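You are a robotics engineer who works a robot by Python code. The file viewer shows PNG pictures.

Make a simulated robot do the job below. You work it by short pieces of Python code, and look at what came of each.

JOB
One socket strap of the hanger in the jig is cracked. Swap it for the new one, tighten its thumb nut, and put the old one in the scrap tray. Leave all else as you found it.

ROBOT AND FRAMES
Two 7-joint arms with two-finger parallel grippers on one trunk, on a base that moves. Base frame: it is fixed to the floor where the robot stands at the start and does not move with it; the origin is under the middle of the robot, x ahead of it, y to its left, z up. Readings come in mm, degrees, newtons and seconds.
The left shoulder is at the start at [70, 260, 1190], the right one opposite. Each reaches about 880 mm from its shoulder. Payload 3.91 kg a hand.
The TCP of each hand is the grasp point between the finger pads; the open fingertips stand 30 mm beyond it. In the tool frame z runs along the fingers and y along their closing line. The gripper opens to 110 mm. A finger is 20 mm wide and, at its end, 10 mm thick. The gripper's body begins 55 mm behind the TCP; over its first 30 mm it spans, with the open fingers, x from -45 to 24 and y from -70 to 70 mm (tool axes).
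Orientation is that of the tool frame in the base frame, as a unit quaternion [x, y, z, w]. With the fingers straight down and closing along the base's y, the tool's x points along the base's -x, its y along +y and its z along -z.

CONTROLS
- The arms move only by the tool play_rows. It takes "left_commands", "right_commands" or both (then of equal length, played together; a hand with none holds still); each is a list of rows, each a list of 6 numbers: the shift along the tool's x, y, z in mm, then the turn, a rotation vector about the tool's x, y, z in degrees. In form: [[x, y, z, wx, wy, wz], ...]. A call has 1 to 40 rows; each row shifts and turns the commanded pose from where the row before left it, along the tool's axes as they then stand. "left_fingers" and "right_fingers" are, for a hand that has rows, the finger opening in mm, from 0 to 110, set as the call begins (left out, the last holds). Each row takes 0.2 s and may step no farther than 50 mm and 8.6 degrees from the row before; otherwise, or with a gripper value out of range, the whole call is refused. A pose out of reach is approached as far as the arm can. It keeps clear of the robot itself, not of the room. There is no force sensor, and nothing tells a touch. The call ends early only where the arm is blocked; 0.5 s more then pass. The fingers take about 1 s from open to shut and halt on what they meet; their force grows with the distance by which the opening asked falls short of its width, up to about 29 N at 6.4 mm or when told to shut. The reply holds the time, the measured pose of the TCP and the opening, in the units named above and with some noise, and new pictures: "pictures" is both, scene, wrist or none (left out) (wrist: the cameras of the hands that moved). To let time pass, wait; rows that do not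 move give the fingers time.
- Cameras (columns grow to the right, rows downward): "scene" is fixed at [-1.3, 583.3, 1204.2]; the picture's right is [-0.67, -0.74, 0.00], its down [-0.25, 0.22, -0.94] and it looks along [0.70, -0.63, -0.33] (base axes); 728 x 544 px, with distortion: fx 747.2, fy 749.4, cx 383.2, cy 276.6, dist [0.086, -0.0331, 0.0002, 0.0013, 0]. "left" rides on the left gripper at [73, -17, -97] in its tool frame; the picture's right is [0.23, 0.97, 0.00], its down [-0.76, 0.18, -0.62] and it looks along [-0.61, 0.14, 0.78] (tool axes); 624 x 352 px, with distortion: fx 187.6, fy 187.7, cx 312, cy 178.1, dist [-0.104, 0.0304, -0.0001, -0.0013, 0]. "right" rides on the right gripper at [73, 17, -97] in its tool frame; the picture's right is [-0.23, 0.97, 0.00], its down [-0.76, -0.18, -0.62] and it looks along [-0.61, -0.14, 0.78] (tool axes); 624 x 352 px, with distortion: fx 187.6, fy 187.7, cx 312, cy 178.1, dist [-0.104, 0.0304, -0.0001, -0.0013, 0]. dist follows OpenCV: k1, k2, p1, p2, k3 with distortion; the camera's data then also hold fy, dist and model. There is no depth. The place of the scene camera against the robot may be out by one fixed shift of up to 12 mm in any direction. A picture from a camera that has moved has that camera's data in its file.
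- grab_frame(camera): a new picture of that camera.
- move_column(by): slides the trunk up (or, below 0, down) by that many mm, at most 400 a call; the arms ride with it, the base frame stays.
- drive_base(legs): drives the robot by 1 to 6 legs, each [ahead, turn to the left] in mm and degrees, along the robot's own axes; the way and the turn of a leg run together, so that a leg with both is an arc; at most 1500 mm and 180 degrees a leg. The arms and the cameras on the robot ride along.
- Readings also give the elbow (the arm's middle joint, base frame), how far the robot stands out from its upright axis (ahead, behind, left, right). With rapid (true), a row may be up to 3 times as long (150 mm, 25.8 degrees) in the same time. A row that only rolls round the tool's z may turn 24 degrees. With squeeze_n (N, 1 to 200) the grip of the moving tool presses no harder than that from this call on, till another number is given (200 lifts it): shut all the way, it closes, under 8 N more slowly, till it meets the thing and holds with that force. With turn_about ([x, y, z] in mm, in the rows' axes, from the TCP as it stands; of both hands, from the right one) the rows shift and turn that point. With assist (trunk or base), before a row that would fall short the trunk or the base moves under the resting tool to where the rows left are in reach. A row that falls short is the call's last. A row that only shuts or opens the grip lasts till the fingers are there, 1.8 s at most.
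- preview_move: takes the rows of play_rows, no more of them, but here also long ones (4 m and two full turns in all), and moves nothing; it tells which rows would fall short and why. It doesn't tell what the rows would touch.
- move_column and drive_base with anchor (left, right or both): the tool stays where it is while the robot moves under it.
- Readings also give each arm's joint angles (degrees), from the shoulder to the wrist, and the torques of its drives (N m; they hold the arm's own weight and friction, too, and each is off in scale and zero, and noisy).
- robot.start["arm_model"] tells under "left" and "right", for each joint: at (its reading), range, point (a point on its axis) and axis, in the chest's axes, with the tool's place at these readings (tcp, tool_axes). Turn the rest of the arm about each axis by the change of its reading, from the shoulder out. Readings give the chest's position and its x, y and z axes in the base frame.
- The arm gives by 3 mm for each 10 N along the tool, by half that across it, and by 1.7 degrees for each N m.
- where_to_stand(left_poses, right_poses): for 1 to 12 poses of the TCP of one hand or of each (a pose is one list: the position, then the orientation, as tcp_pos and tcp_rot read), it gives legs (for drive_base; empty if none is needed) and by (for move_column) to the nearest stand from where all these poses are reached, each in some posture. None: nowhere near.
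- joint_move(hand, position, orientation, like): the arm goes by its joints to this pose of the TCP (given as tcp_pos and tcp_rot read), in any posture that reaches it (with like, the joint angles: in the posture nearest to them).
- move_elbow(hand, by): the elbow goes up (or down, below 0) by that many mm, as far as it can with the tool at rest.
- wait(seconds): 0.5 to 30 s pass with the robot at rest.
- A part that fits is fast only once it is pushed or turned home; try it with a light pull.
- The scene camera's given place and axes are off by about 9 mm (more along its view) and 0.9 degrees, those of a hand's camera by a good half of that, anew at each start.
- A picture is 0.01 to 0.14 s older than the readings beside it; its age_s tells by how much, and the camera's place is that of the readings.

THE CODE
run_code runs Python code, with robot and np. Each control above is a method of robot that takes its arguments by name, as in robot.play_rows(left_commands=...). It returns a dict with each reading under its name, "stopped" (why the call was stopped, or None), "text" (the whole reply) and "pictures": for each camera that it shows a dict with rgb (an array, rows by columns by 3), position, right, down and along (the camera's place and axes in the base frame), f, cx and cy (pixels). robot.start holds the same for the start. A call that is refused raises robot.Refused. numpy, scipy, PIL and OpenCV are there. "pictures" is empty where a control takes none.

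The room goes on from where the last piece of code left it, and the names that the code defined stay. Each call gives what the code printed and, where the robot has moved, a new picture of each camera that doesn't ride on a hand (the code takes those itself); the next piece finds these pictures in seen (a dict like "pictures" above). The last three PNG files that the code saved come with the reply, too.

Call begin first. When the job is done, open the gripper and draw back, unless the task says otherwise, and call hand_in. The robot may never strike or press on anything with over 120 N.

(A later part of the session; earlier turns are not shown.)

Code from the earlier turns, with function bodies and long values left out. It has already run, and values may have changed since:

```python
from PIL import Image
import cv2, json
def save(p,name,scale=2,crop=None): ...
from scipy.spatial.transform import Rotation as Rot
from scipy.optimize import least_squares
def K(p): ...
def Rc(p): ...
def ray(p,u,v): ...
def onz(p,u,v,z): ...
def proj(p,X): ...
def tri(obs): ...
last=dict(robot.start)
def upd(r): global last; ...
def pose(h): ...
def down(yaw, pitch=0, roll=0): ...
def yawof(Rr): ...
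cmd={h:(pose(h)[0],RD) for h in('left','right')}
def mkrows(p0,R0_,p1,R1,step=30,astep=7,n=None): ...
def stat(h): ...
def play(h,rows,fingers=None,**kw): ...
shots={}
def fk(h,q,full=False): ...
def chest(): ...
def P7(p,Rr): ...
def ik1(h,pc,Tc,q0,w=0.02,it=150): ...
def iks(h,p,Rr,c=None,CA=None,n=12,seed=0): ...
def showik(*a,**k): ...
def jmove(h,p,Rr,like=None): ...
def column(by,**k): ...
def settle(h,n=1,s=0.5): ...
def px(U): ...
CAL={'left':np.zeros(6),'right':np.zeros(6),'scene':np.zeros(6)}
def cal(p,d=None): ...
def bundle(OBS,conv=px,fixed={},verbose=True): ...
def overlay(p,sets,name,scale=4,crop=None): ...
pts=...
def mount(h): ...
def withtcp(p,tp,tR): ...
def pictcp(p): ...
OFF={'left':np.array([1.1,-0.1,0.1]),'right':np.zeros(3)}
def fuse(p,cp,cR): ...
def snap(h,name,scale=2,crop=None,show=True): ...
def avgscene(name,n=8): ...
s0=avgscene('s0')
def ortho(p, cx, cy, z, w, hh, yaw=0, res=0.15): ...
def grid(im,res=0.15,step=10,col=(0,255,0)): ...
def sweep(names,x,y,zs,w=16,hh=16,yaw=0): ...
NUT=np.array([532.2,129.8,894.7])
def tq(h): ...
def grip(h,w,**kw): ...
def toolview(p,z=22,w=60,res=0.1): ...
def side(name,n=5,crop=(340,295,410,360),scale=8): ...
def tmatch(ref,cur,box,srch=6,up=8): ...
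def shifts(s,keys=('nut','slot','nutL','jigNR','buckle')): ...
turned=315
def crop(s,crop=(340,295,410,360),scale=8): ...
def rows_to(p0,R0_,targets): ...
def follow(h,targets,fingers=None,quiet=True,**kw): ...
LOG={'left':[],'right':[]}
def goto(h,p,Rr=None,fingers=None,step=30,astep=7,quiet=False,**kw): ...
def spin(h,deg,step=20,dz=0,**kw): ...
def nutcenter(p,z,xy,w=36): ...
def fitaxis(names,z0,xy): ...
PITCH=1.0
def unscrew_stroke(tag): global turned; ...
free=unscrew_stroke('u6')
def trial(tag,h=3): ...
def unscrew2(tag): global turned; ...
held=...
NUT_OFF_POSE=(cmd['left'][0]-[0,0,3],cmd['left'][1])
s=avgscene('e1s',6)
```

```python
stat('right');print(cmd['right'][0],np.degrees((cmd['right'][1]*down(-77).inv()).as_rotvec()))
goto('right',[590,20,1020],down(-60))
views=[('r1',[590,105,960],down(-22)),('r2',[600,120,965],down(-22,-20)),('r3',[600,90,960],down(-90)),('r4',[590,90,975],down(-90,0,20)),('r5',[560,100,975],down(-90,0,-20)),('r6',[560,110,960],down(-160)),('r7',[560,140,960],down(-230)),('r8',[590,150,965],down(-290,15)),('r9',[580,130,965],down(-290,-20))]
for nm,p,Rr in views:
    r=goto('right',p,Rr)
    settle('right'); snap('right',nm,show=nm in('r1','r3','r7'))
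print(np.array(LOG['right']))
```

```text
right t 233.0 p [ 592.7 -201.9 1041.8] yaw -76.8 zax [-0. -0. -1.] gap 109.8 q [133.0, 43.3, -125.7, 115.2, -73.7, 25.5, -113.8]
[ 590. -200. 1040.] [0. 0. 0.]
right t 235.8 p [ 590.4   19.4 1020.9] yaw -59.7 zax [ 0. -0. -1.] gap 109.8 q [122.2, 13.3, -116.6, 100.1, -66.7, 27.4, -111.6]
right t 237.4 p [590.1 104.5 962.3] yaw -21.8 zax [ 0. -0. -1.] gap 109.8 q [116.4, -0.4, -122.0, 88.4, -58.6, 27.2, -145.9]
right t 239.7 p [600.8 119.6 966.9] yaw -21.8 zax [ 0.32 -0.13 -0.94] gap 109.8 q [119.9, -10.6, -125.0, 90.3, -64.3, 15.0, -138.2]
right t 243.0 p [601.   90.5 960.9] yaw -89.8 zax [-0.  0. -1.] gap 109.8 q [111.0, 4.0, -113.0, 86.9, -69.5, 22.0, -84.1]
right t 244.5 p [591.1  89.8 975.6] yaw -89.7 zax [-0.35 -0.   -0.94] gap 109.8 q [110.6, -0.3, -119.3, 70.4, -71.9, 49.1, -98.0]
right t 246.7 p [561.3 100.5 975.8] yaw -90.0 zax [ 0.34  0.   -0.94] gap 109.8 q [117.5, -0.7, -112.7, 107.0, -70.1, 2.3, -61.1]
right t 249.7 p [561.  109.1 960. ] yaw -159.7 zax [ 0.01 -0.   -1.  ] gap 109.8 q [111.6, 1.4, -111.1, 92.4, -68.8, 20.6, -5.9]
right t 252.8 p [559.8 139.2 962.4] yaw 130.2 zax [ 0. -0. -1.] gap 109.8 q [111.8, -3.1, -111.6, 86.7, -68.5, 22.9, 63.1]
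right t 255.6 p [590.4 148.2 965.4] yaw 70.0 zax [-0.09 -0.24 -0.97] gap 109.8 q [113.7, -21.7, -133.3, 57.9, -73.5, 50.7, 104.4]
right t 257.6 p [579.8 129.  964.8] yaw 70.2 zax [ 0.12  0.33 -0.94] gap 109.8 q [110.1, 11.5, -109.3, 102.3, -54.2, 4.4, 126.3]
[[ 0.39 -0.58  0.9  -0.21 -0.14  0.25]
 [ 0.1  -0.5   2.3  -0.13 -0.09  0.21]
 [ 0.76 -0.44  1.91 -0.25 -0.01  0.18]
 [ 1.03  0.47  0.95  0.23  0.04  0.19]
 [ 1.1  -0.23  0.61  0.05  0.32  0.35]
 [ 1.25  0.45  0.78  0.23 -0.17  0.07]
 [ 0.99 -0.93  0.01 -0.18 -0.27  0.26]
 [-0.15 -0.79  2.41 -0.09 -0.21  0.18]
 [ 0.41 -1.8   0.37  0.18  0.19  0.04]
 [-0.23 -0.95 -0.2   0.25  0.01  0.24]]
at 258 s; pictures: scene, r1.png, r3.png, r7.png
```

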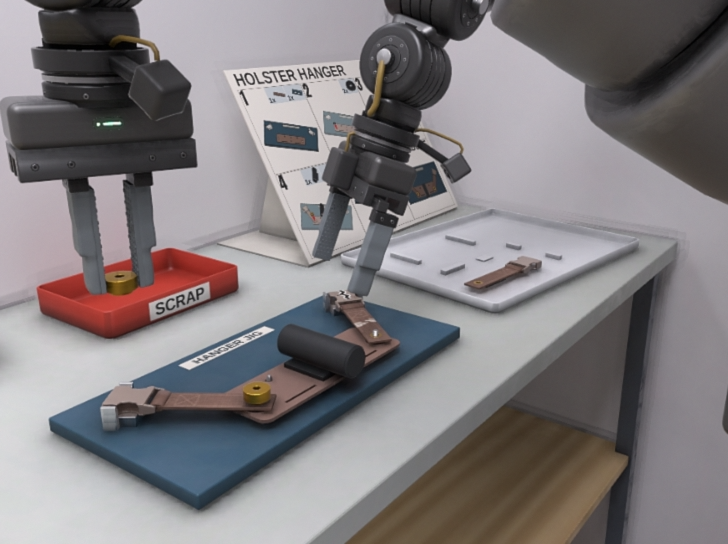

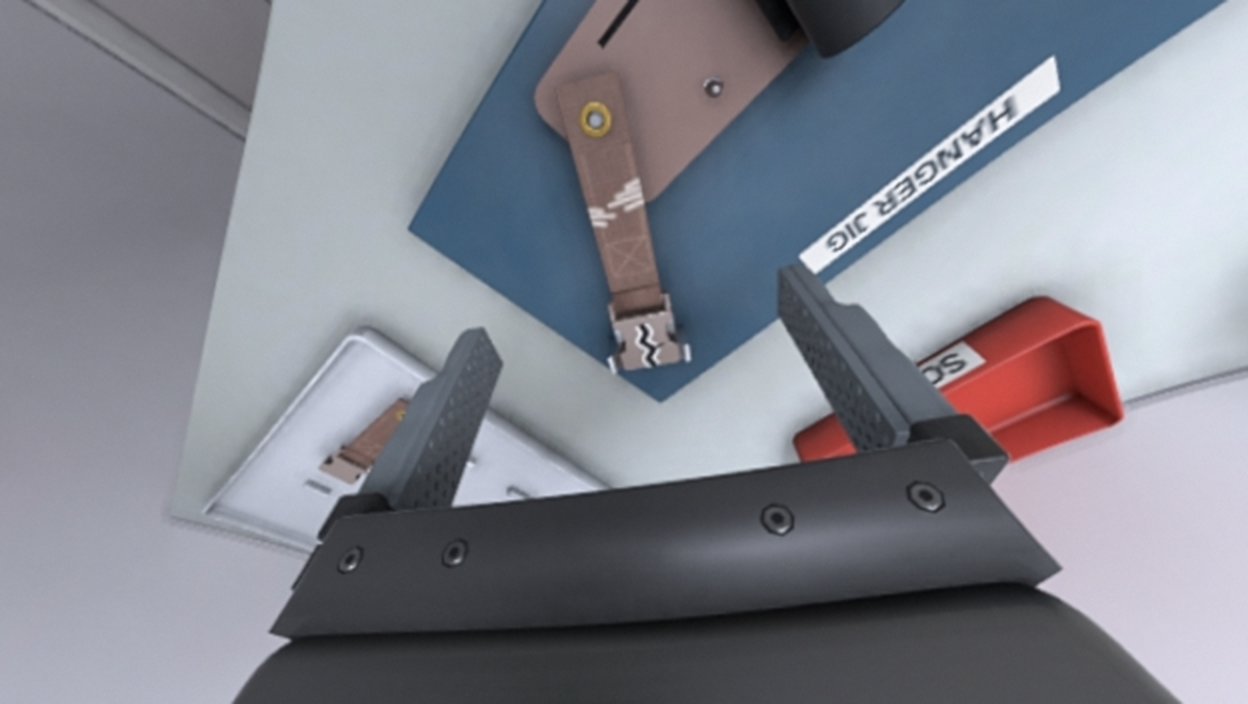

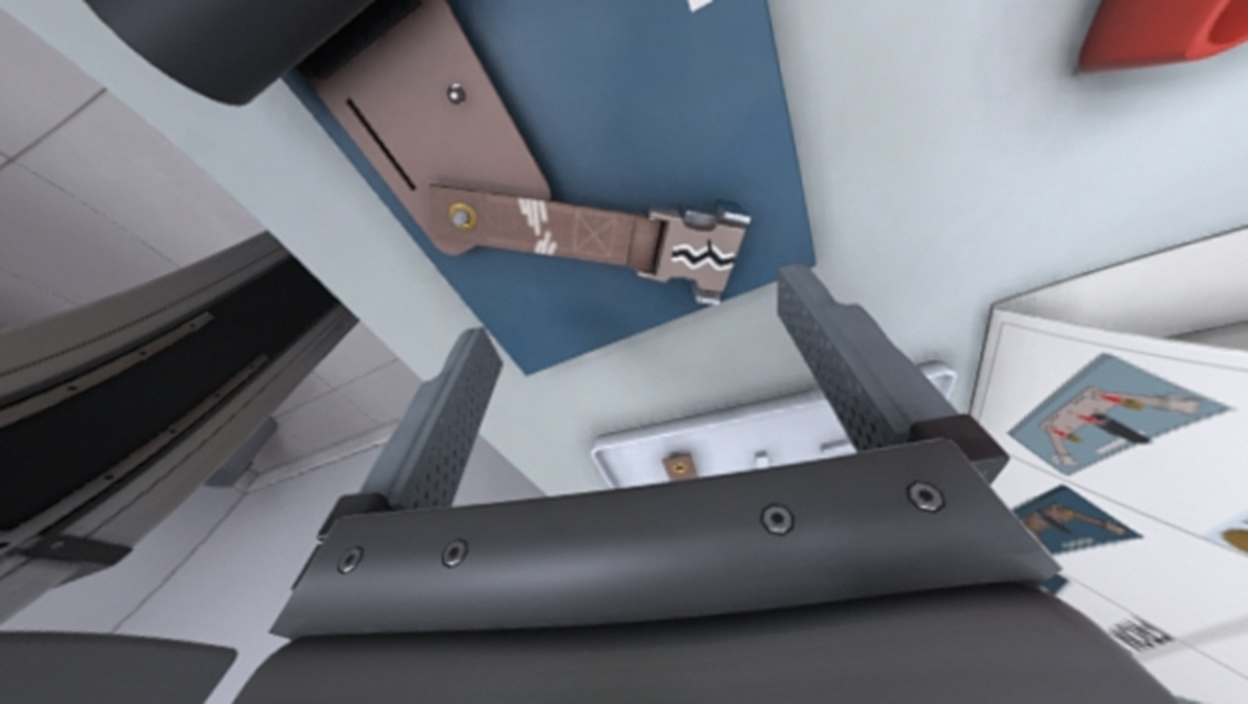

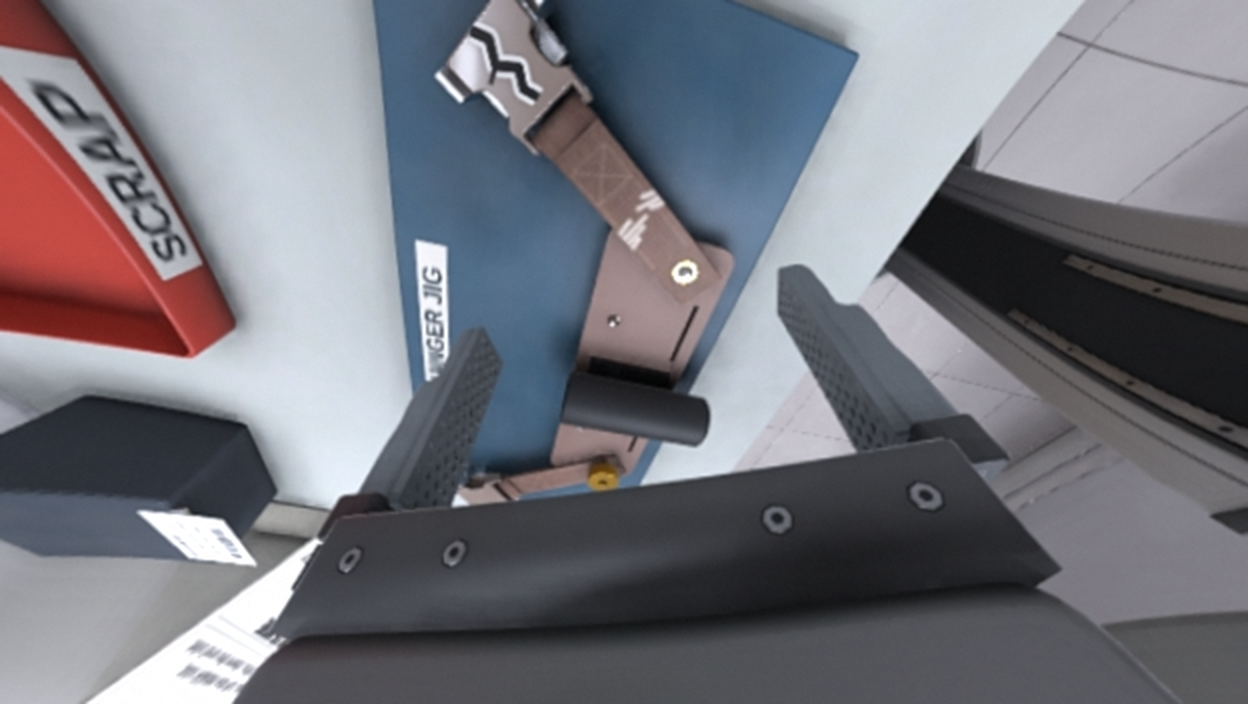

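```python
OFF['right']=np.array([0.55,-0.5,0.8])
for nm,_,_ in views: shots[nm]=fuse(shots[nm]['raw'],*shots[nm]['cmd'])
def gray(im): return im.astype(np.float32).mean(2)
def matchpt(ref,Xref,p,X,w=20,srch=12,res=0.25):
    A=gray(ortho(ref,*Xref,w,w,0,res)); B=gray(ortho(p,*X,w+2*srch,w+2*srch,0,res))
    m=cv2.matchTemplate(B,A,cv2.TM_CCOEFF_NORMED); _,mx,_,(i,j)=cv2.minMaxLoc(m); n=int(srch/res)
    def sub(a,b,c): return 0.5*(a-c)/(a-2*b+c) if a-2*b+c<0 else 0
    di=sub(*m[j,i-1:i+2]) if 0<i<m.shape[1]-1 else 0; dj=sub(*m[j-1:j+2,i]) if 0<j<m.shape[0]-1 else 0
    return np.array([X[0]-(j+dj-n)*res,X[1]-(i+di-n)*res,X[2]]),mx
e=np.array([np.cos(np.radians(-22.3)),np.sin(np.radians(-22.3))]); N0=np.array([532.4,129.8])
FE={'marks':('a7',[*(N0+35*e),883.5],18),'crack':('a8b',[*(N0+108*e),888.5],18),'slotR':('a7',[513.9,145.3,877.5],14),'jigNR':('a6',[515.6,21,865.5],14),'jigFR':('a8b',[696.6,61.2,865.5],14),'labR':('a10',[647,190,867],26),'labL':('a15',[626,286,867],26),'xst':('a8b',[*(N0+59*e),883.5],18)}
Xr={k:np.array(v[1],float) for k,v in FE.items()}
for it,sr in enumerate((14,5,3)):
    O3={}
    for k,(rn,X,w) in FE.items():
        for nm,_,_ in views:
            q=cal(shots[nm]); uv=proj(q,Xr[k])[0]; cc_=(Xr[k]-q['position'])@Rc(q)
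            if cc_[2]<30 or not(15<uv[0]<609 and 12<uv[1]<240): continue
            Y,mx=matchpt(shots[rn],X,shots[nm],Xr[k],w,sr)
            if mx>0.8: O3.setdefault(k,{})[nm]=tuple(proj(q,Y)[0])
    O3={k:v for k,v in O3.items() if len(v)>=3}
    D3,X3=bundle(O3,conv=lambda U:U,verbose=it==2); CAL['right']=D3['right']; Xr.update(X3)
for k in X3: print(k,X3[k]-FE[k][1])
p=shots['r1'];tp,tR=p['cmd']; W=tR.apply(pts)+tp
overlay(p,[(proj(p,W),'red'),(proj(cal(p),W),'lime')],'o.png',5,(190,115,450,260))
```

```text
rms px 0.292634824953897
right [-3.03 -6.94  0.99 -0.54  0.83 -0.65] +- [0.24 0.36 0.62 0.09 0.09 0.1 ]
marks [564.9  117.67 881.34] err [0.4 0.4 0.3 0.1 0.7 0.3 0.1 0.5 0.2]
crack [636.06  88.63 885.69] err [0.4 0.4 0.3 0.2 0.4 0.7 0.1 0.5 0.5]
slotR [511.87 147.42 875.44] err [0.4 0.4 0.2 1.  0.3 0.1 0.5 0.2]
jigNR [515.71  16.58 862.25] err [0.3 0.5 0.3 0.6 0.5 0.3 0.2]
jigFR [703.19  60.17 862.6 ] err [0.5 0.3 0.8 0.2 0.6 0.3 0.3]
labR [650.1  193.16 863.7 ] err [0.3 0.2 0.1 0.4 0.3]
labL [626.7  291.25 865.18] err [0.2 0.1 0.6]
xst [588.37 107.69 881.31] err [0.4 0.3 0.2 0.2 0.7 0.2]
{'r1': [0.3, 0.1], 'r2': [-0.1, 0.3], 'r3': [0.2, 0.3], 'r4': [-0.1, 0.2], 'r5': [-0.3, -0.5], 'r6': [-0.2, -0.0], 'r7': [-0.0, 0.0], 'r8': [0.3, -0.3], 'r9': [-0.0, -0.2]}
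marks [ 0.11  1.15 -2.16]
crack [ 3.74 -0.19 -2.81]
slotR [-2.03  2.12 -2.06]
jigNR [ 0.11 -4.42 -3.25]
jigFR [ 6.59 -1.03 -2.9 ]
labR [ 3.1   3.16 -3.3 ]
labL [ 0.7   5.25 -1.82]
xst [ 1.39  0.28 -2.19]
at 258 s; pictures: o.png
```

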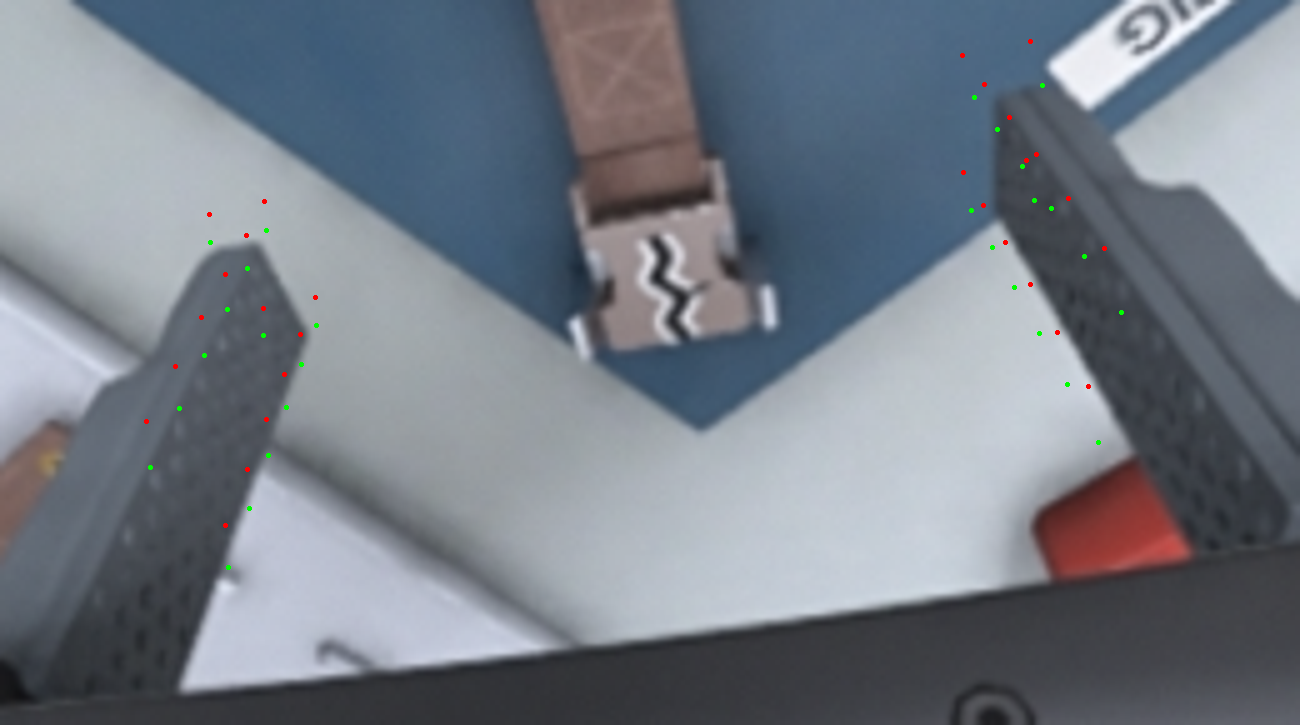

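```python
goto('right',[570,110,1000],down(70),quiet=True)
spin('right',90);spin('right',90);spin('right',88); stat('right')
v2=[('r10',[560,150,1060],down(-15)),('r11',[500,60,1010],down(-10)),('r12',[600,20,990],down(-5)),('r13',[560,-20,1060],down(10))]
for nm,p,Rr in v2:
    goto('right',p,Rr); settle('right'); snap('right',nm,show=nm=='r11')
```

```text
right t 263.9 p [ 570.1  111.2 1000.4] yaw -21.7 zax [ 0. -0. -1.] gap 109.8 q [127.3, -3.7, -130.0, 93.9, -45.2, 34.4, -136.8]
right t 265.2 p [ 558.4  150.3 1059.5] yaw -14.9 zax [ 0. -0. -1.] gap 109.8 q [132.9, -8.8, -128.2, 86.6, -46.1, 44.5, -143.1]
right t 267.6 p [ 500.6   57.9 1013.5] yaw -9.5 zax [ 0.  0. -1.] gap 109.8 q [133.3, 3.4, -125.8, 114.6, -43.9, 27.3, -138.4]
right t 270.1 p [601.5  19.6 991.3] yaw -4.7 zax [ 0. -0. -1.] gap 109.8 q [128.4, 6.9, -136.2, 100.9, -43.9, 30.4, -161.0]
right t 271.8 p [ 562.1  -22.5 1062.7] yaw 10.4 zax [ 0.   -0.01 -1.  ] gap 109.8 q [141.8, 11.7, -137.6, 112.0, -41.4, 35.7, -172.9]
at 272 s; pictures: scene, r11.png
```

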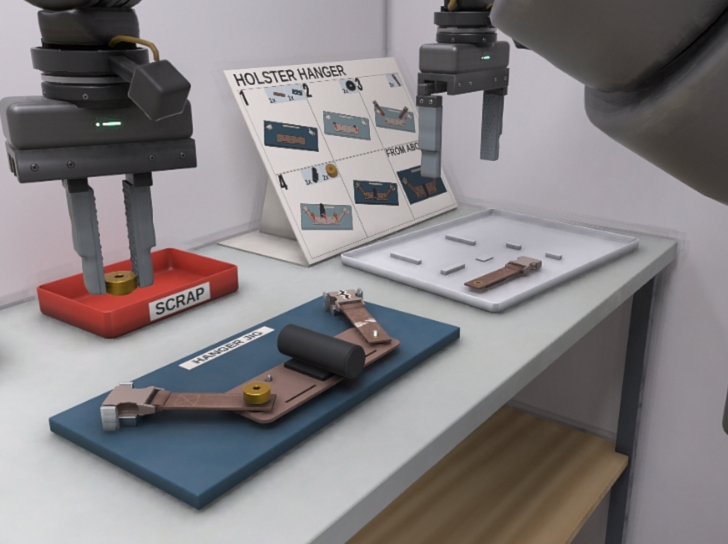

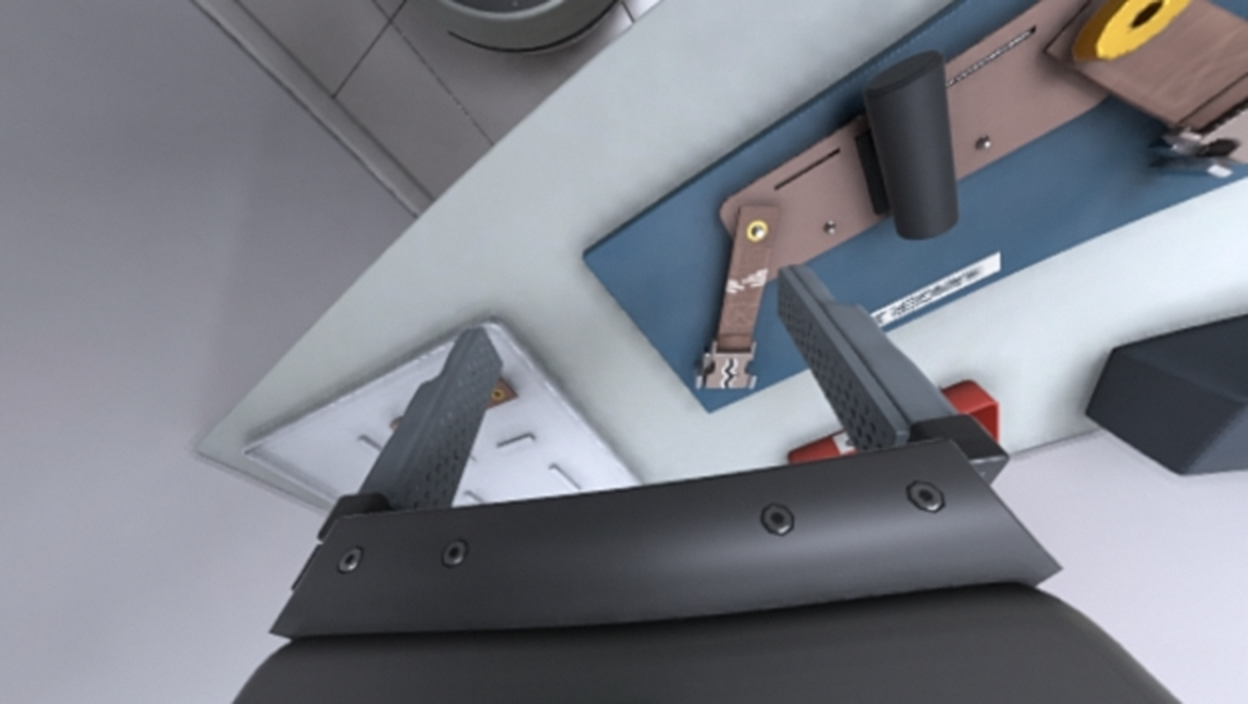

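```python
def bundle2(O,Xinit,sig=0.3):
    vs=sorted({s for o in O.values() for s in o}); cams=['left','right']; names=list(O)
    vi=np.array([vs.index(s) for n in names for s in O[n]]); pi=np.array([i for i,n in enumerate(names) for s in O[n]]); uv=np.array([U for n in names for U in O[n].values()])
    Pos=np.array([shots[s]['position'] for s in vs]);M=np.array([Rc(shots[s]) for s in vs]);ci=np.array([cams.index(shots[s]['cam']) for s in vs])
    ps=np.array([0.5 if 'cmd' in shots[s] else 1.2 for s in vs])
    k1,k2,p1,p2,_=shots[vs[0]]['dist']
    def f(x):
        D=x[:12].reshape(2,6);off=x[12:15];dv=x[15:15+6*len(vs)].reshape(-1,6);X=x[15+6*len(vs):].reshape(-1,3)
        P=Pos+np.einsum('nij,nj->ni',M,D[ci,:3])+dv[:,:3]+ci[:,None]*off
        M2=Rot.from_rotvec(np.radians(dv[:,3:])).as_matrix()@M@Rot.from_rotvec(np.radians(D[ci,3:])).as_matrix()
        c_=np.einsum('ni,nij->nj',X[pi]-P[vi],M2[vi]);a=c_[:,0]/c_[:,2];b=c_[:,1]/c_[:,2];r2=a*a+b*b;g=1+k1*r2+k2*r2**2
        u=187.6*(a*g+2*p1*a*b+p2*(r2+2*a*a))+312;v=187.7*(b*g+p1*(r2+2*b*b)+2*p2*a*b)+178.1
        return np.r_[((np.c_[u,v]-uv)/sig).ravel(),(dv[:,:3]/ps[:,None]).ravel(),(dv[:,3:]/0.12).ravel(),(D/[6,6,8,.7,.7,.7]).ravel(),off/1.5]
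    x0=np.r_[CAL['left'],CAL['right'],np.zeros(3+6*len(vs)),np.ravel([Xinit[n] for n in names])]
    s=least_squares(f,x0,loss='soft_l1',f_scale=2); x=s.x; sd=np.sqrt(np.diag(np.linalg.inv(s.jac.T@s.jac)))
    print('n',len(uv),'rms px',np.sqrt(np.mean(s.fun[:2*len(uv)]**2))*sig,'\nleft',x[:6],sd[:6],'\nright',x[6:12],sd[6:12],'\noff',x[12:15],sd[12:15])
    dv=x[15:15+6*len(vs)].reshape(-1,6); print('view err rms',np.sqrt((dv**2).mean(0)))
    return x[:6],x[6:12],x[12:15],dict(zip(names,x[15+6*len(vs):].reshape(-1,3)))
FE.update({'jigNL':('a4',[433.8,384.5,865.5],16),'slotL':('a4',[484.5,270,877.5],14)})
Xj={k:np.array(v[1],float) for k,v in FE.items()}
LV=['a3','a4','a5','a6','a7','a8b','a9','a10','a11','a12','a13','a14','a15','c1','c2'];RV=['r%d'%i for i in range(1,14)]
for it,sr in enumerate((9,4)):
    O4={}
    for k,(rn,X,w) in FE.items():
        for nm in LV+RV:
            q=cal(shots[nm]); uv=proj(q,Xj[k])[0]; cc_=(Xj[k]-q['position'])@Rc(q)
            if cc_[2]<30 or not(15<uv[0]<609 and 12<uv[1]<240): continue
            if it==0: Xref=X
            else: Xref=onz(cal(shots[rn]),*REFUV[k],Xj[k][2])
            Y,mx=matchpt(shots[rn],Xref,shots[nm],Xj[k],w,sr)
            if mx>0.82: O4.setdefault(k,{})[nm]=tuple(proj(q,Y)[0])
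    if it==0: REFUV={k:proj(cal(shots[v[0]]),v[1])[0] for k,v in FE.items()}
    O4={k:v for k,v in O4.items() if len(v)>=3}
    cl,cr,off,Xn=bundle2(O4,Xj); CAL['left'],CAL['right']=cl,cr; Xj.update(Xn)
for k in Xn: print(k,Xn[k],len(O4[k]))
print(np.linalg.norm(Xn['jigNR']-Xn['jigFR']),np.linalg.norm(Xn['jigNR']-Xn['jigNL']))
p=shots['r1'];tp,tR=p['cmd']; W=tR.apply(pts)+tp
overlay(p,[(proj(cal(p),W),'lime')],'o.png',5,(190,115,450,260))
```

```text
n 181 rms px 0.38831411013356043 
left [ -0.46  -3.69 -12.72  -0.98  -0.19   0.35] [0.27 0.6  0.72 0.09 0.09 0.11] 
right [-2.56 -6.93  3.09 -0.5   0.46 -0.2 ] [0.29 0.6  0.71 0.08 0.1  0.11] 
off [-0.2  -1.18 -0.35] [0.29 0.29 0.97]
view err rms [0.29 0.3  0.4  0.07 0.06 0.07]
n 182 rms px 0.32582086281867034 
left [ -0.47  -3.72 -12.64  -0.98  -0.18   0.32] [0.26 0.59 0.71 0.09 0.09 0.11] 
right [-2.6  -6.76  3.08 -0.47  0.48 -0.21] [0.29 0.6  0.71 0.08 0.1  0.11] 
off [-0.2  -1.21 -0.42] [0.29 0.29 0.97]
view err rms [0.29 0.3  0.35 0.07 0.06 0.07]
marks [564.96 116.85 882.28] 27
crack [634.35  87.31 886.75] 23
slotR [513.13 146.61 876.57] 22
jigNR [515.31  17.45 862.7 ] 19
jigFR [699.84  58.98 863.93] 19
labR [648.31 189.97 866.12] 19
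labL [627.35 286.66 866.58] 14
xst [588.02 106.45 882.23] 19
jigNL [433.87 389.52 864.01] 9
slotL [484.33 272.48 876.67] 11
189.1487197009711 380.88656342741854
at 272 s; pictures: o.png
```

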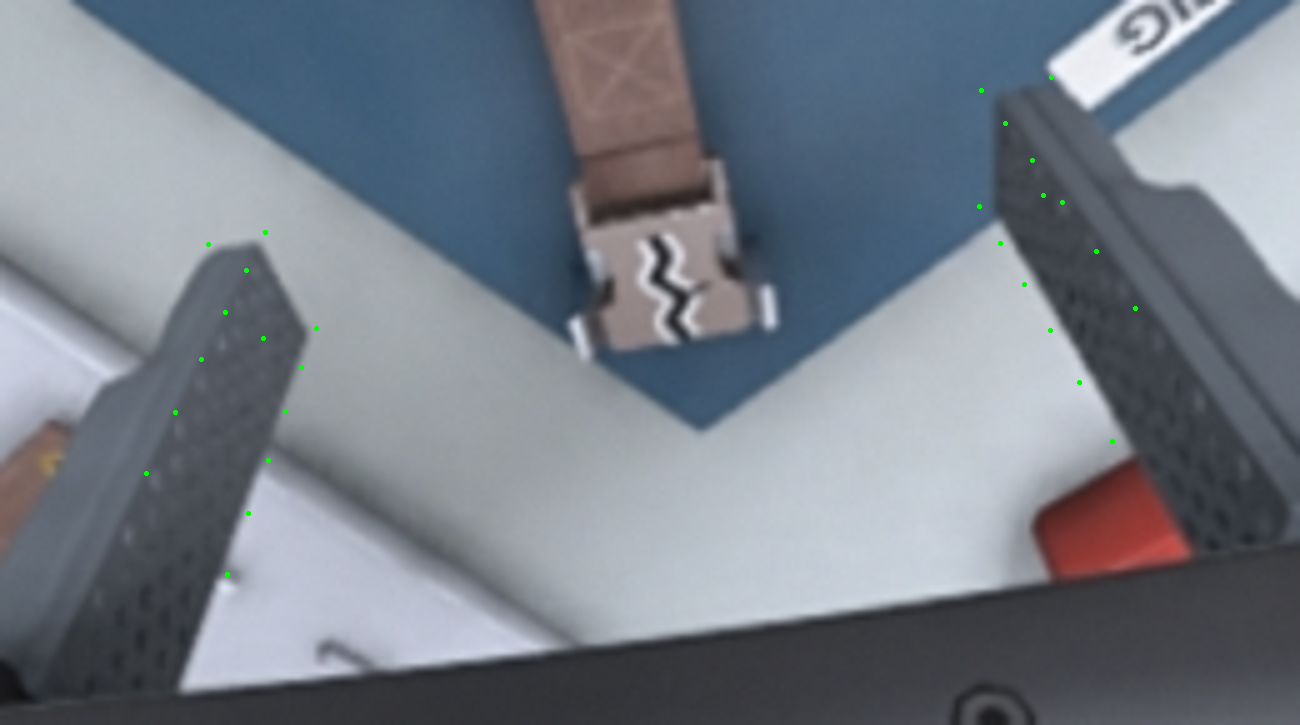

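```python
goto('right',[590,-100,1010],down(-50),quiet=True)
v3=[('n1',[606,-165,950],down(-77)),('n2',[610,-175,960],down(-77,-20)),('n3',[610,-150,950],down(-140)),('n4',[590,-160,960],down(-170,-20)),('n5',[600,-150,950],down(-215))]
for nm,p,Rr in v3:
    goto('right',p,Rr); settle('right'); snap('right',nm,show=nm in('n1','n3','n4'))
```

```text
right t 276.0 p [ 607.1 -164.9  951.3] yaw -76.8 zax [-0. -0. -1.] gap 109.8 q [119.4, 38.6, -125.5, 112.7, -66.7, 14.8, -109.8]
right t 277.7 p [ 611.2 -175.8  961.8] yaw -76.7 zax [ 0.08 -0.34 -0.94] gap 109.8 q [122.0, 24.1, -132.2, 111.8, -74.8, 13.6, -103.1]
right t 280.6 p [ 612.  -150.7  951.6] yaw -139.8 zax [-0. -0. -1.] gap 109.8 q [117.1, 37.2, -122.1, 110.7, -68.8, 14.8, -46.6]
right t 282.8 p [ 590.8 -159.4  961.3] yaw -169.7 zax [-0.33 -0.06 -0.94] gap 109.8 q [117.0, 31.6, -126.6, 99.0, -74.7, 37.1, -27.0]
right t 285.4 p [ 602.1 -149.1  950.1] yaw 145.3 zax [ 0. -0. -1.] gap 109.8 q [115.5, 38.6, -118.6, 113.2, -71.2, 13.4, 30.2]
at 286 s; pictures: scene, n1.png, n3.png, n4.png
```

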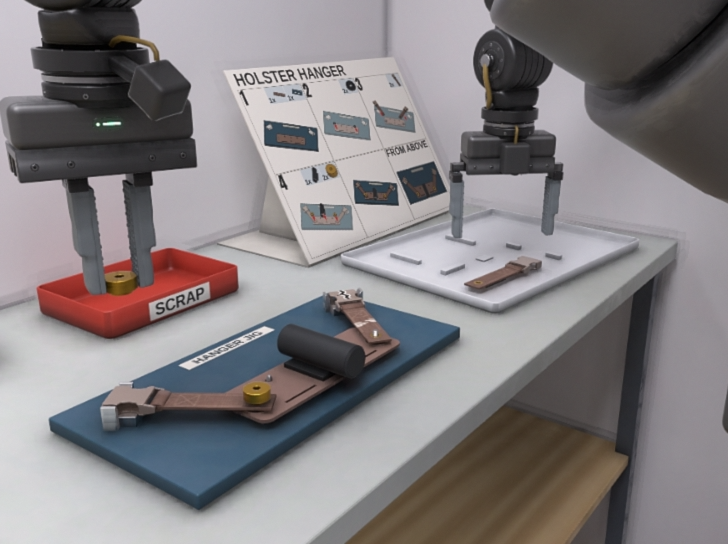

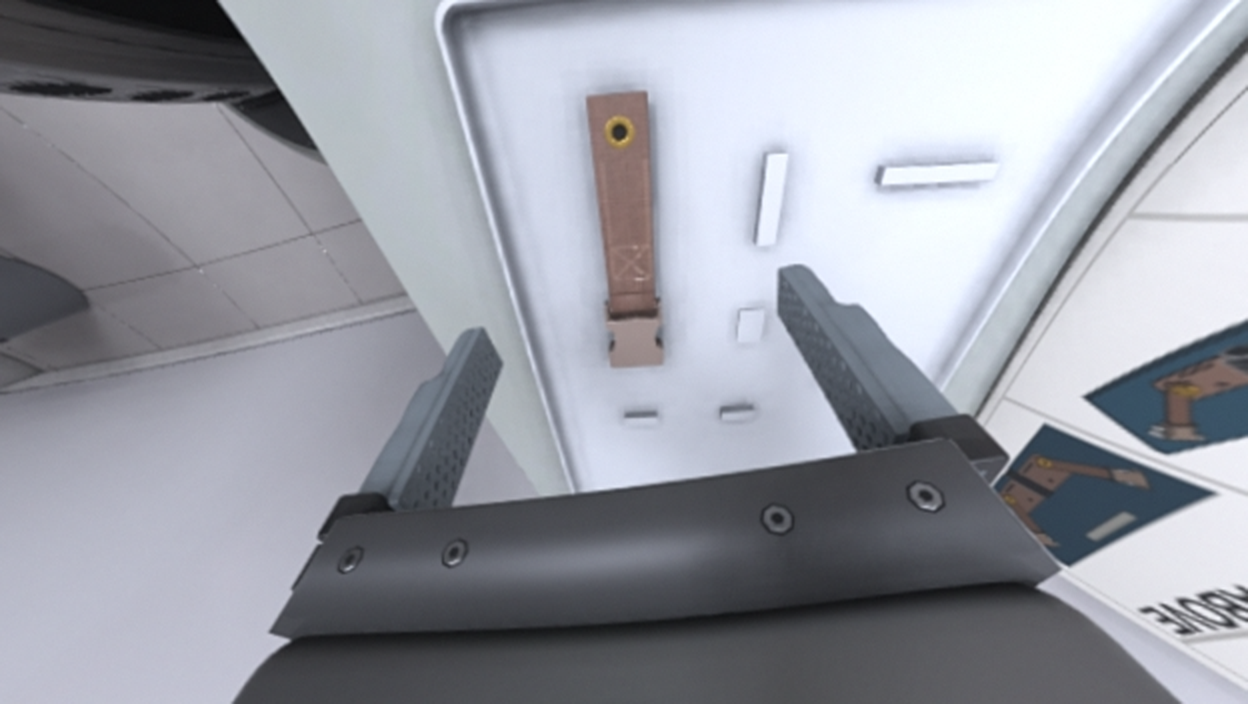

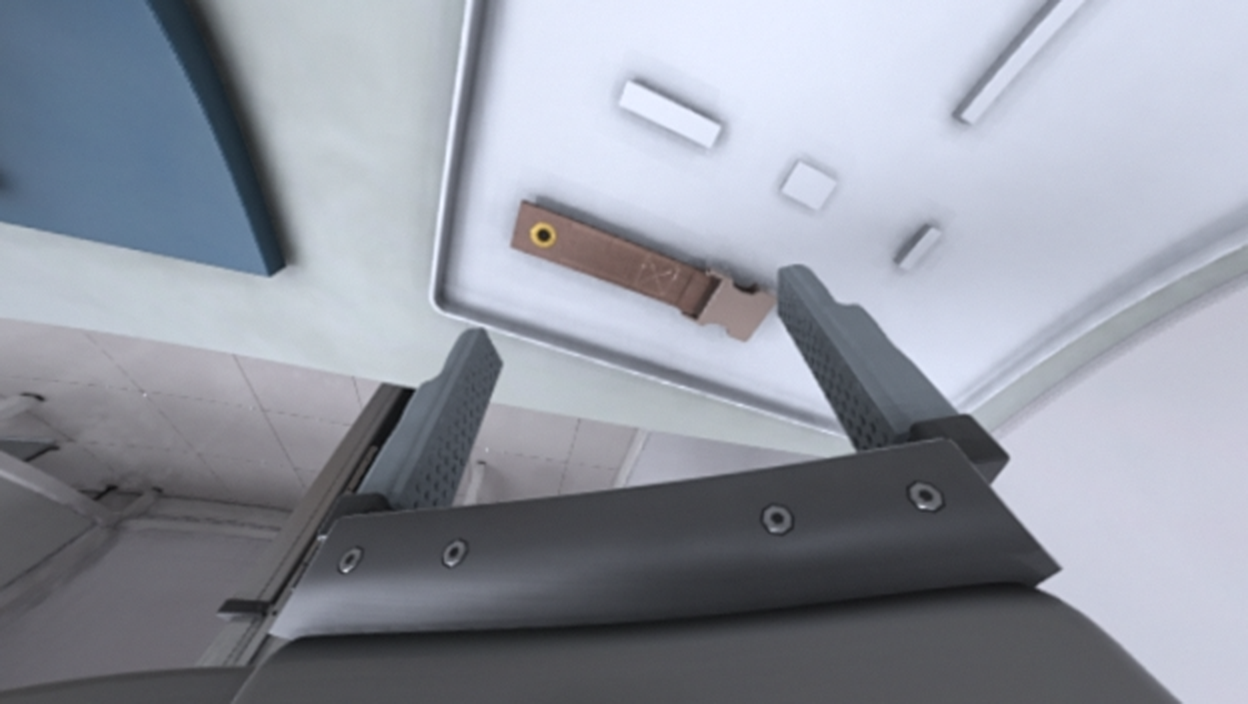

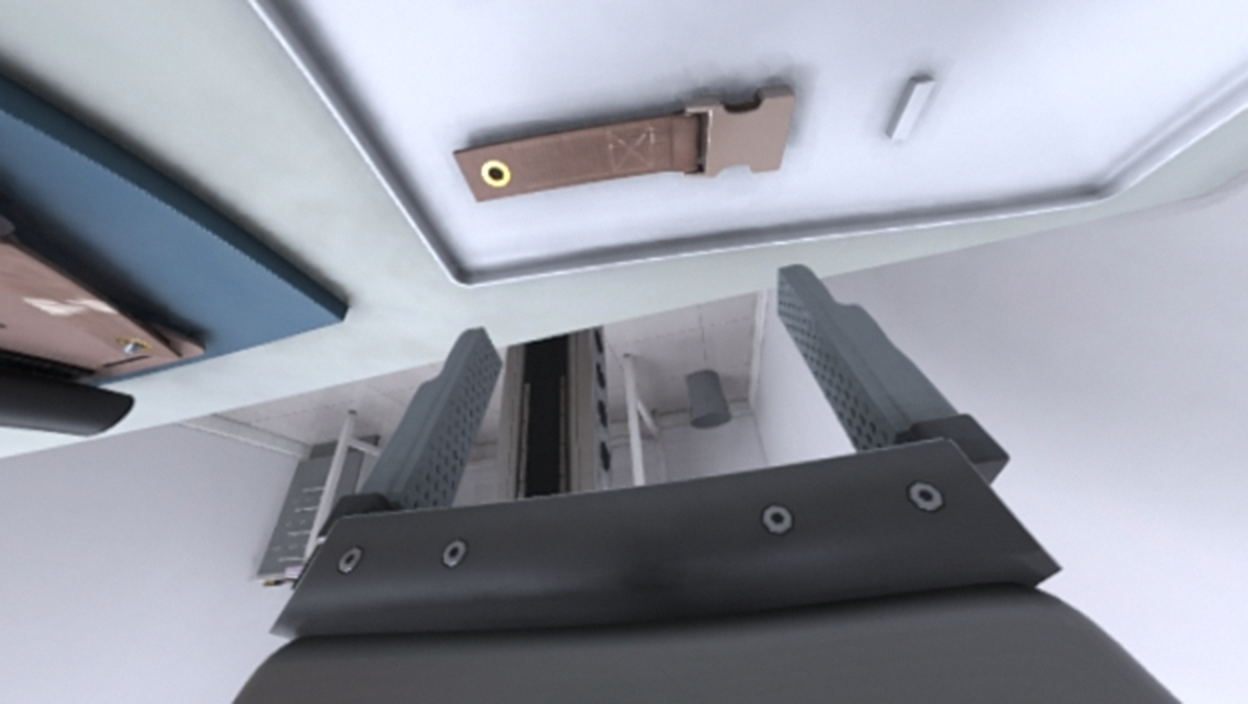

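```python
def ringfit(p,X,w=24,rad=(4.0,6.5),res=0.1,srch=5):
    im=ortho(p,*X,w+2*srch,w+2*srch,0,res).astype(np.float32); g=im[...,1]-im[...,2]
    n=int(w/res)-60; Y,Xg=np.mgrid[:n,:n]; rr=np.hypot(Y-n/2+.5,Xg-n/2+.5)*res
    T=cv2.GaussianBlur(((rr>rad[0])&(rr<rad[1])).astype(np.float32),(0,0),7)
    m=cv2.matchTemplate(g,T,cv2.TM_CCOEFF_NORMED);_,mx,_,(i,j)=cv2.minMaxLoc(m);o=(m.shape[0]-1)/2
    return np.array([X[0]-(j-o)*res,X[1]-(i-o)*res,X[2]]),mx
def tri_ring(names,X,its=2):
    for k in range(its):
        obs=[]
        for n in names:
            Y,mx=ringfit(shots[n],X); q=cal(shots[n])
            if mx>0.6: obs.append((q,*proj(q,Y)[0]))
        X,res=tri(obs)
    return X,res
X0,res=tri([(cal(shots[n]),*px(U)) for n,U in(('n1',(619,131)),('n3',(543,235)),('n4',(496,174)))]);print(X0,res)
NV=['n1','n2','n3','n4','n5']
EN,res=tri_ring(NV,X0);print('new eyelet',EN,res)
EO,res=tri_ring(['r1','r2','r3','r4','r5','r6','r8','r9','r10','r12'],np.array([531.5,131,882.5]));print('old eyelet',EO,res)
hd=-78.5;en=np.array([np.cos(np.radians(hd)),np.sin(np.radians(hd))])
print('stitch z',sweep(NV,*(EN[:2]+60*en),np.arange(850,875,0.5),18,18,hd),'buckle z',sweep(NV,*(EN[:2]+95*en),np.arange(850,875,0.5),20,20,hd))
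cc=EN[:2]+57*en; ims=[grid(ortho(shots[n],cc[0],cc[1],EN[2],50,160,hd,0.2),0.2) for n in('n1','n3','n4')]
cc=EO[:2]+57*e; ims+=[grid(ortho(shots[n],cc[0],cc[1],EO[2],50,160,-22.3,0.2),0.2) for n in('r1','r3')]
Image.fromarray(np.hstack(ims)).save('o.png')
save(s0,'s1.png',10,(455,245,555,300))
```

```text
[ 601.88 -108.84  862.91] [0.72 0.46 0.6 ]
new eyelet [ 601.89 -109.14  862.27] [0.65 0.29 0.7  0.11 0.62]
old eyelet [532.14 130.53 883.28] [0.58 0.58 0.29 0.29 0.66 0.12 0.75 0.21 0.58 0.73]
stitch z (862.5, 0.64) buckle z (866.5, 0.77)
at 286 s; pictures: o.png, s1.png
```

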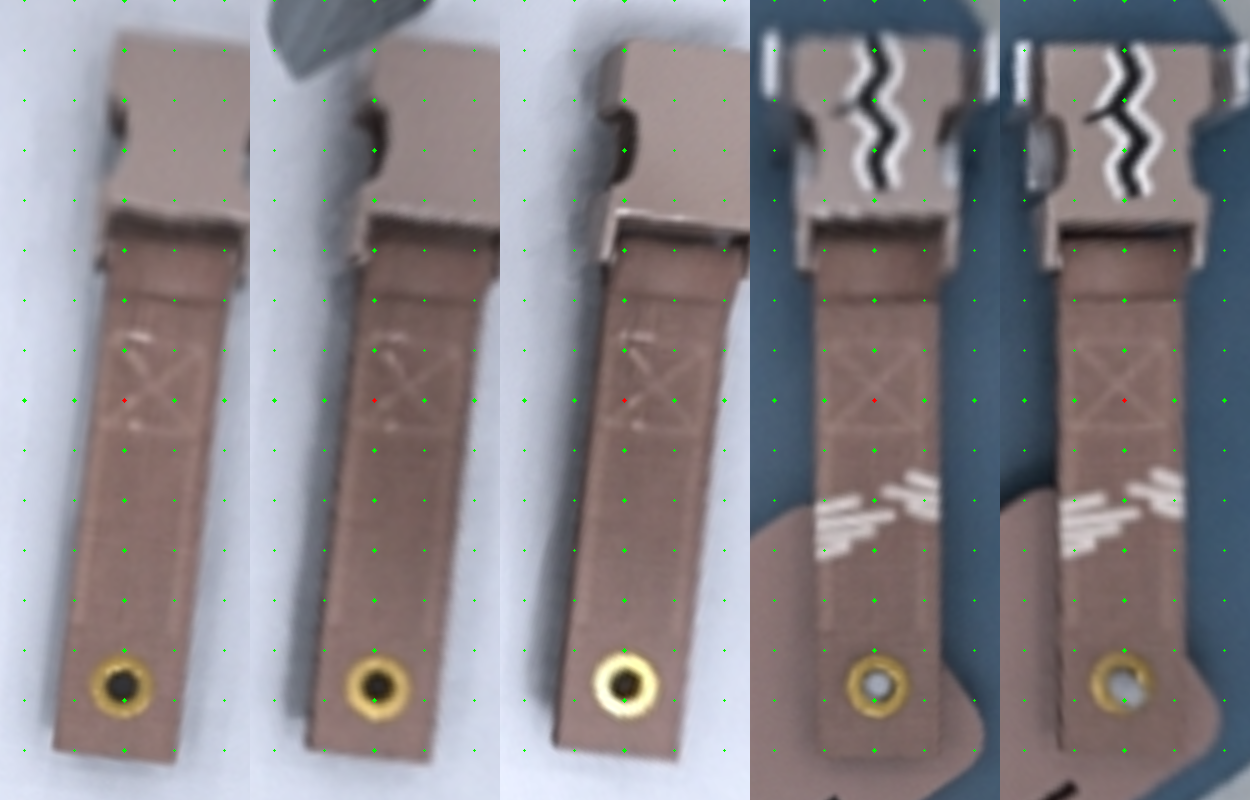

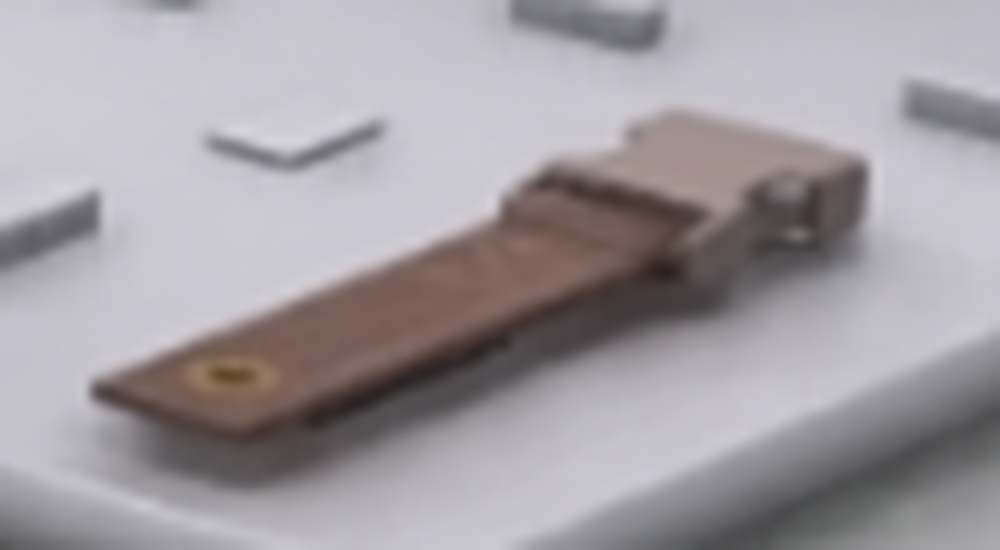

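```python
print('jig bottom corner',tri([(cal(shots[n]),*px(U)) for n,U in(('n3',(287,265)),('n4',(349,305)))]),'top',tri([(cal(shots[n]),*px(U)) for n,U in(('n3',(271,276)),('n4',(343,320)))]))
print('tray rim NL',tri([(cal(shots[n]),*px(U)) for n,U in(('n3',(434,306)),('n4',(464,285)),('n1',(440,8)))]))
print('tray rim left edge',onz(cal(shots['n3']),*px((470,5)),864),onz(cal(shots['r3']),*px((935,364)),864))
HO=-22.4; eo=np.array([np.cos(np.radians(HO)),np.sin(np.radians(HO)),0]); SG=63
GO=EO+SG*eo; GO[2]=907.3; print(GO)
goto('right',[600,-130,990],down(-200),quiet=True); spin('right',120)
goto('right',[GO[0],GO[1],980],down(HO),fingers=46)
goto('right',GO+[0,0,18],down(HO),step=15); settle('right')
p=snap('right','g1',3,(200,10,440,230))
Image.fromarray(grid(ortho(p,*(EO+50*eo),80,150,HO,0.16),0.16)).save('o.png')
s=avgscene('g1s',4); save(s,'s1.png',8,(310,265,420,365))
```

```text
jig bottom corner (array([515.17,  19.49, 851.2 ]), array([0.1, 0.1])) top (array([514.55,  19.83, 863.47]), array([0.35, 0.35]))
tray rim NL (array([536.3 , -68.19, 863.51]), array([0.71, 1.85, 1.54]))
tray rim left edge [672.02 -54.41 864.  ] [793.51 -34.21 864.  ]
[590.39 106.52 907.3 ]
right t 291.0 p [590.4 104.5 981.6] yaw -22.0 zax [ 0. -0. -1.] gap 45.5 q [119.6, -1.0, -123.6, 88.6, -56.8, 30.4, -144.8]
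right t 292.3 p [590.4 104.2 925.5] yaw -22.1 zax [ 0. -0. -1.] gap 45.5 q [113.8, -1.5, -125.5, 88.5, -54.5, 24.6, -144.0]
at 293 s; pictures: scene, g1.png, o.png, s1.png
```

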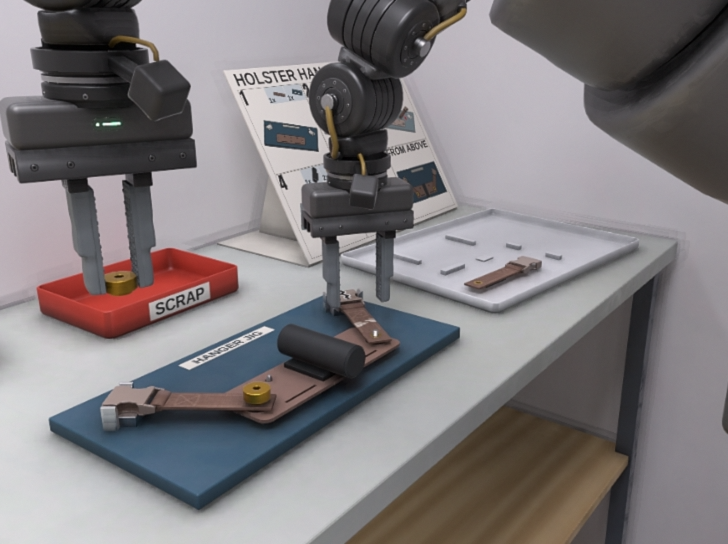

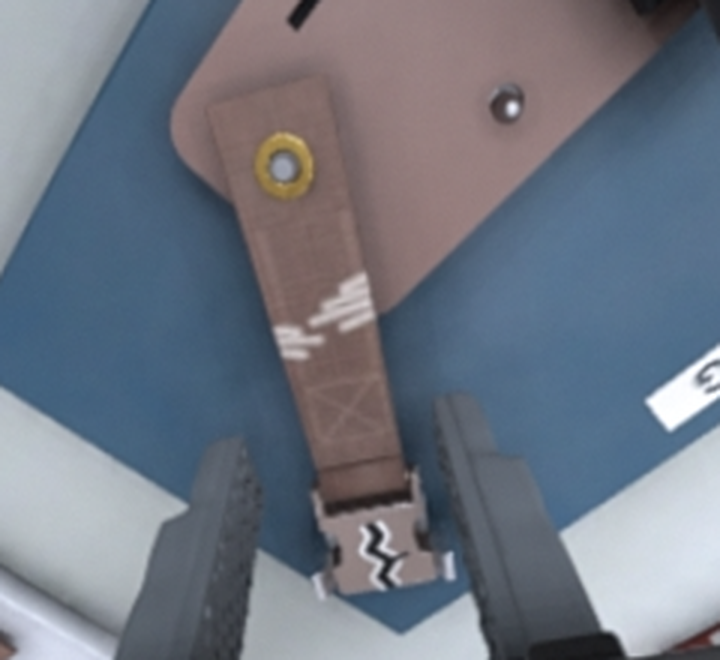

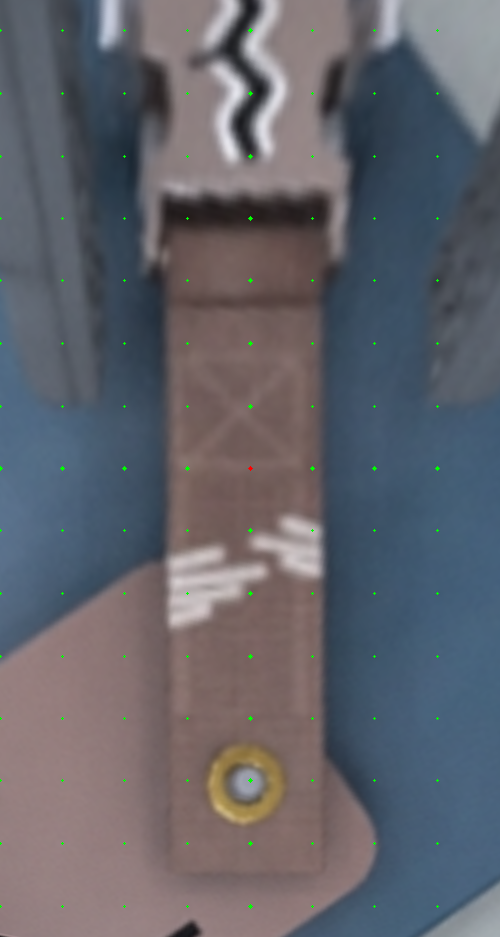

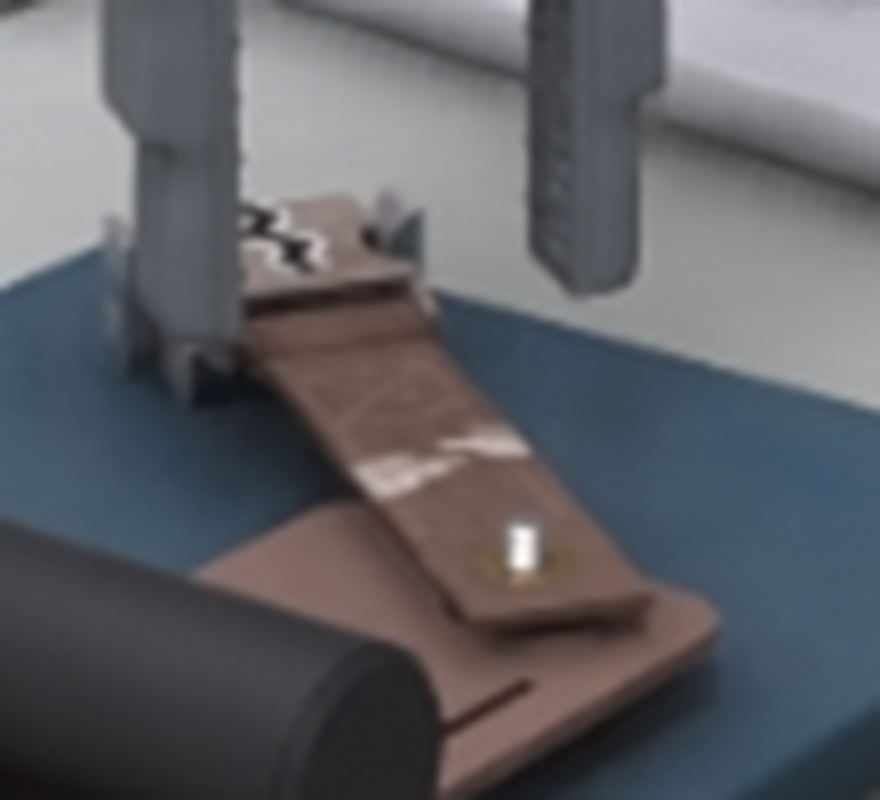

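```python
def rel(p):  # picture placed as if the tool stood exactly at its commanded pose
    q=withtcp(p,*p['cmd']); return q
def intool(p,X): return p['cmd'][1].inv().apply(X-p['cmd'][0])
Y,mx=ringfit(rel(p),EO); t=intool(p,Y); print('eyelet in tool',t,mx)
lat=np.array([-eo[1],eo[0],0])
GO2=GO+lat*t[1]; 
goto('right',GO2,down(HO),step=5); settle('right')
p=snap('right','g2',3,(200,10,440,230)); Y,mx=ringfit(rel(p),EO); print('eyelet in tool',intool(p,Y),mx)
Image.fromarray(grid(ortho(rel(p),*(GO2-13*eo)[:2],EO[2],80,150,HO,0.16),0.16)).save('o.png')
s=avgscene('g2s',4); save(s,'s1.png',8,(310,265,420,365))
```

```text
eyelet in tool [63.27  1.58 41.94] 0.9321818947792053
right t 294.0 p [591.4 107.9 907.5] yaw -22.0 zax [ 0. -0. -1.] gap 45.5 q [111.8, -2.2, -126.3, 87.4, -53.9, 23.3, -144.3]
eyelet in tool [63.22 -1.19 23.94] 0.9183917045593262
at 294 s; pictures: scene, g2.png, o.png, s1.png
```

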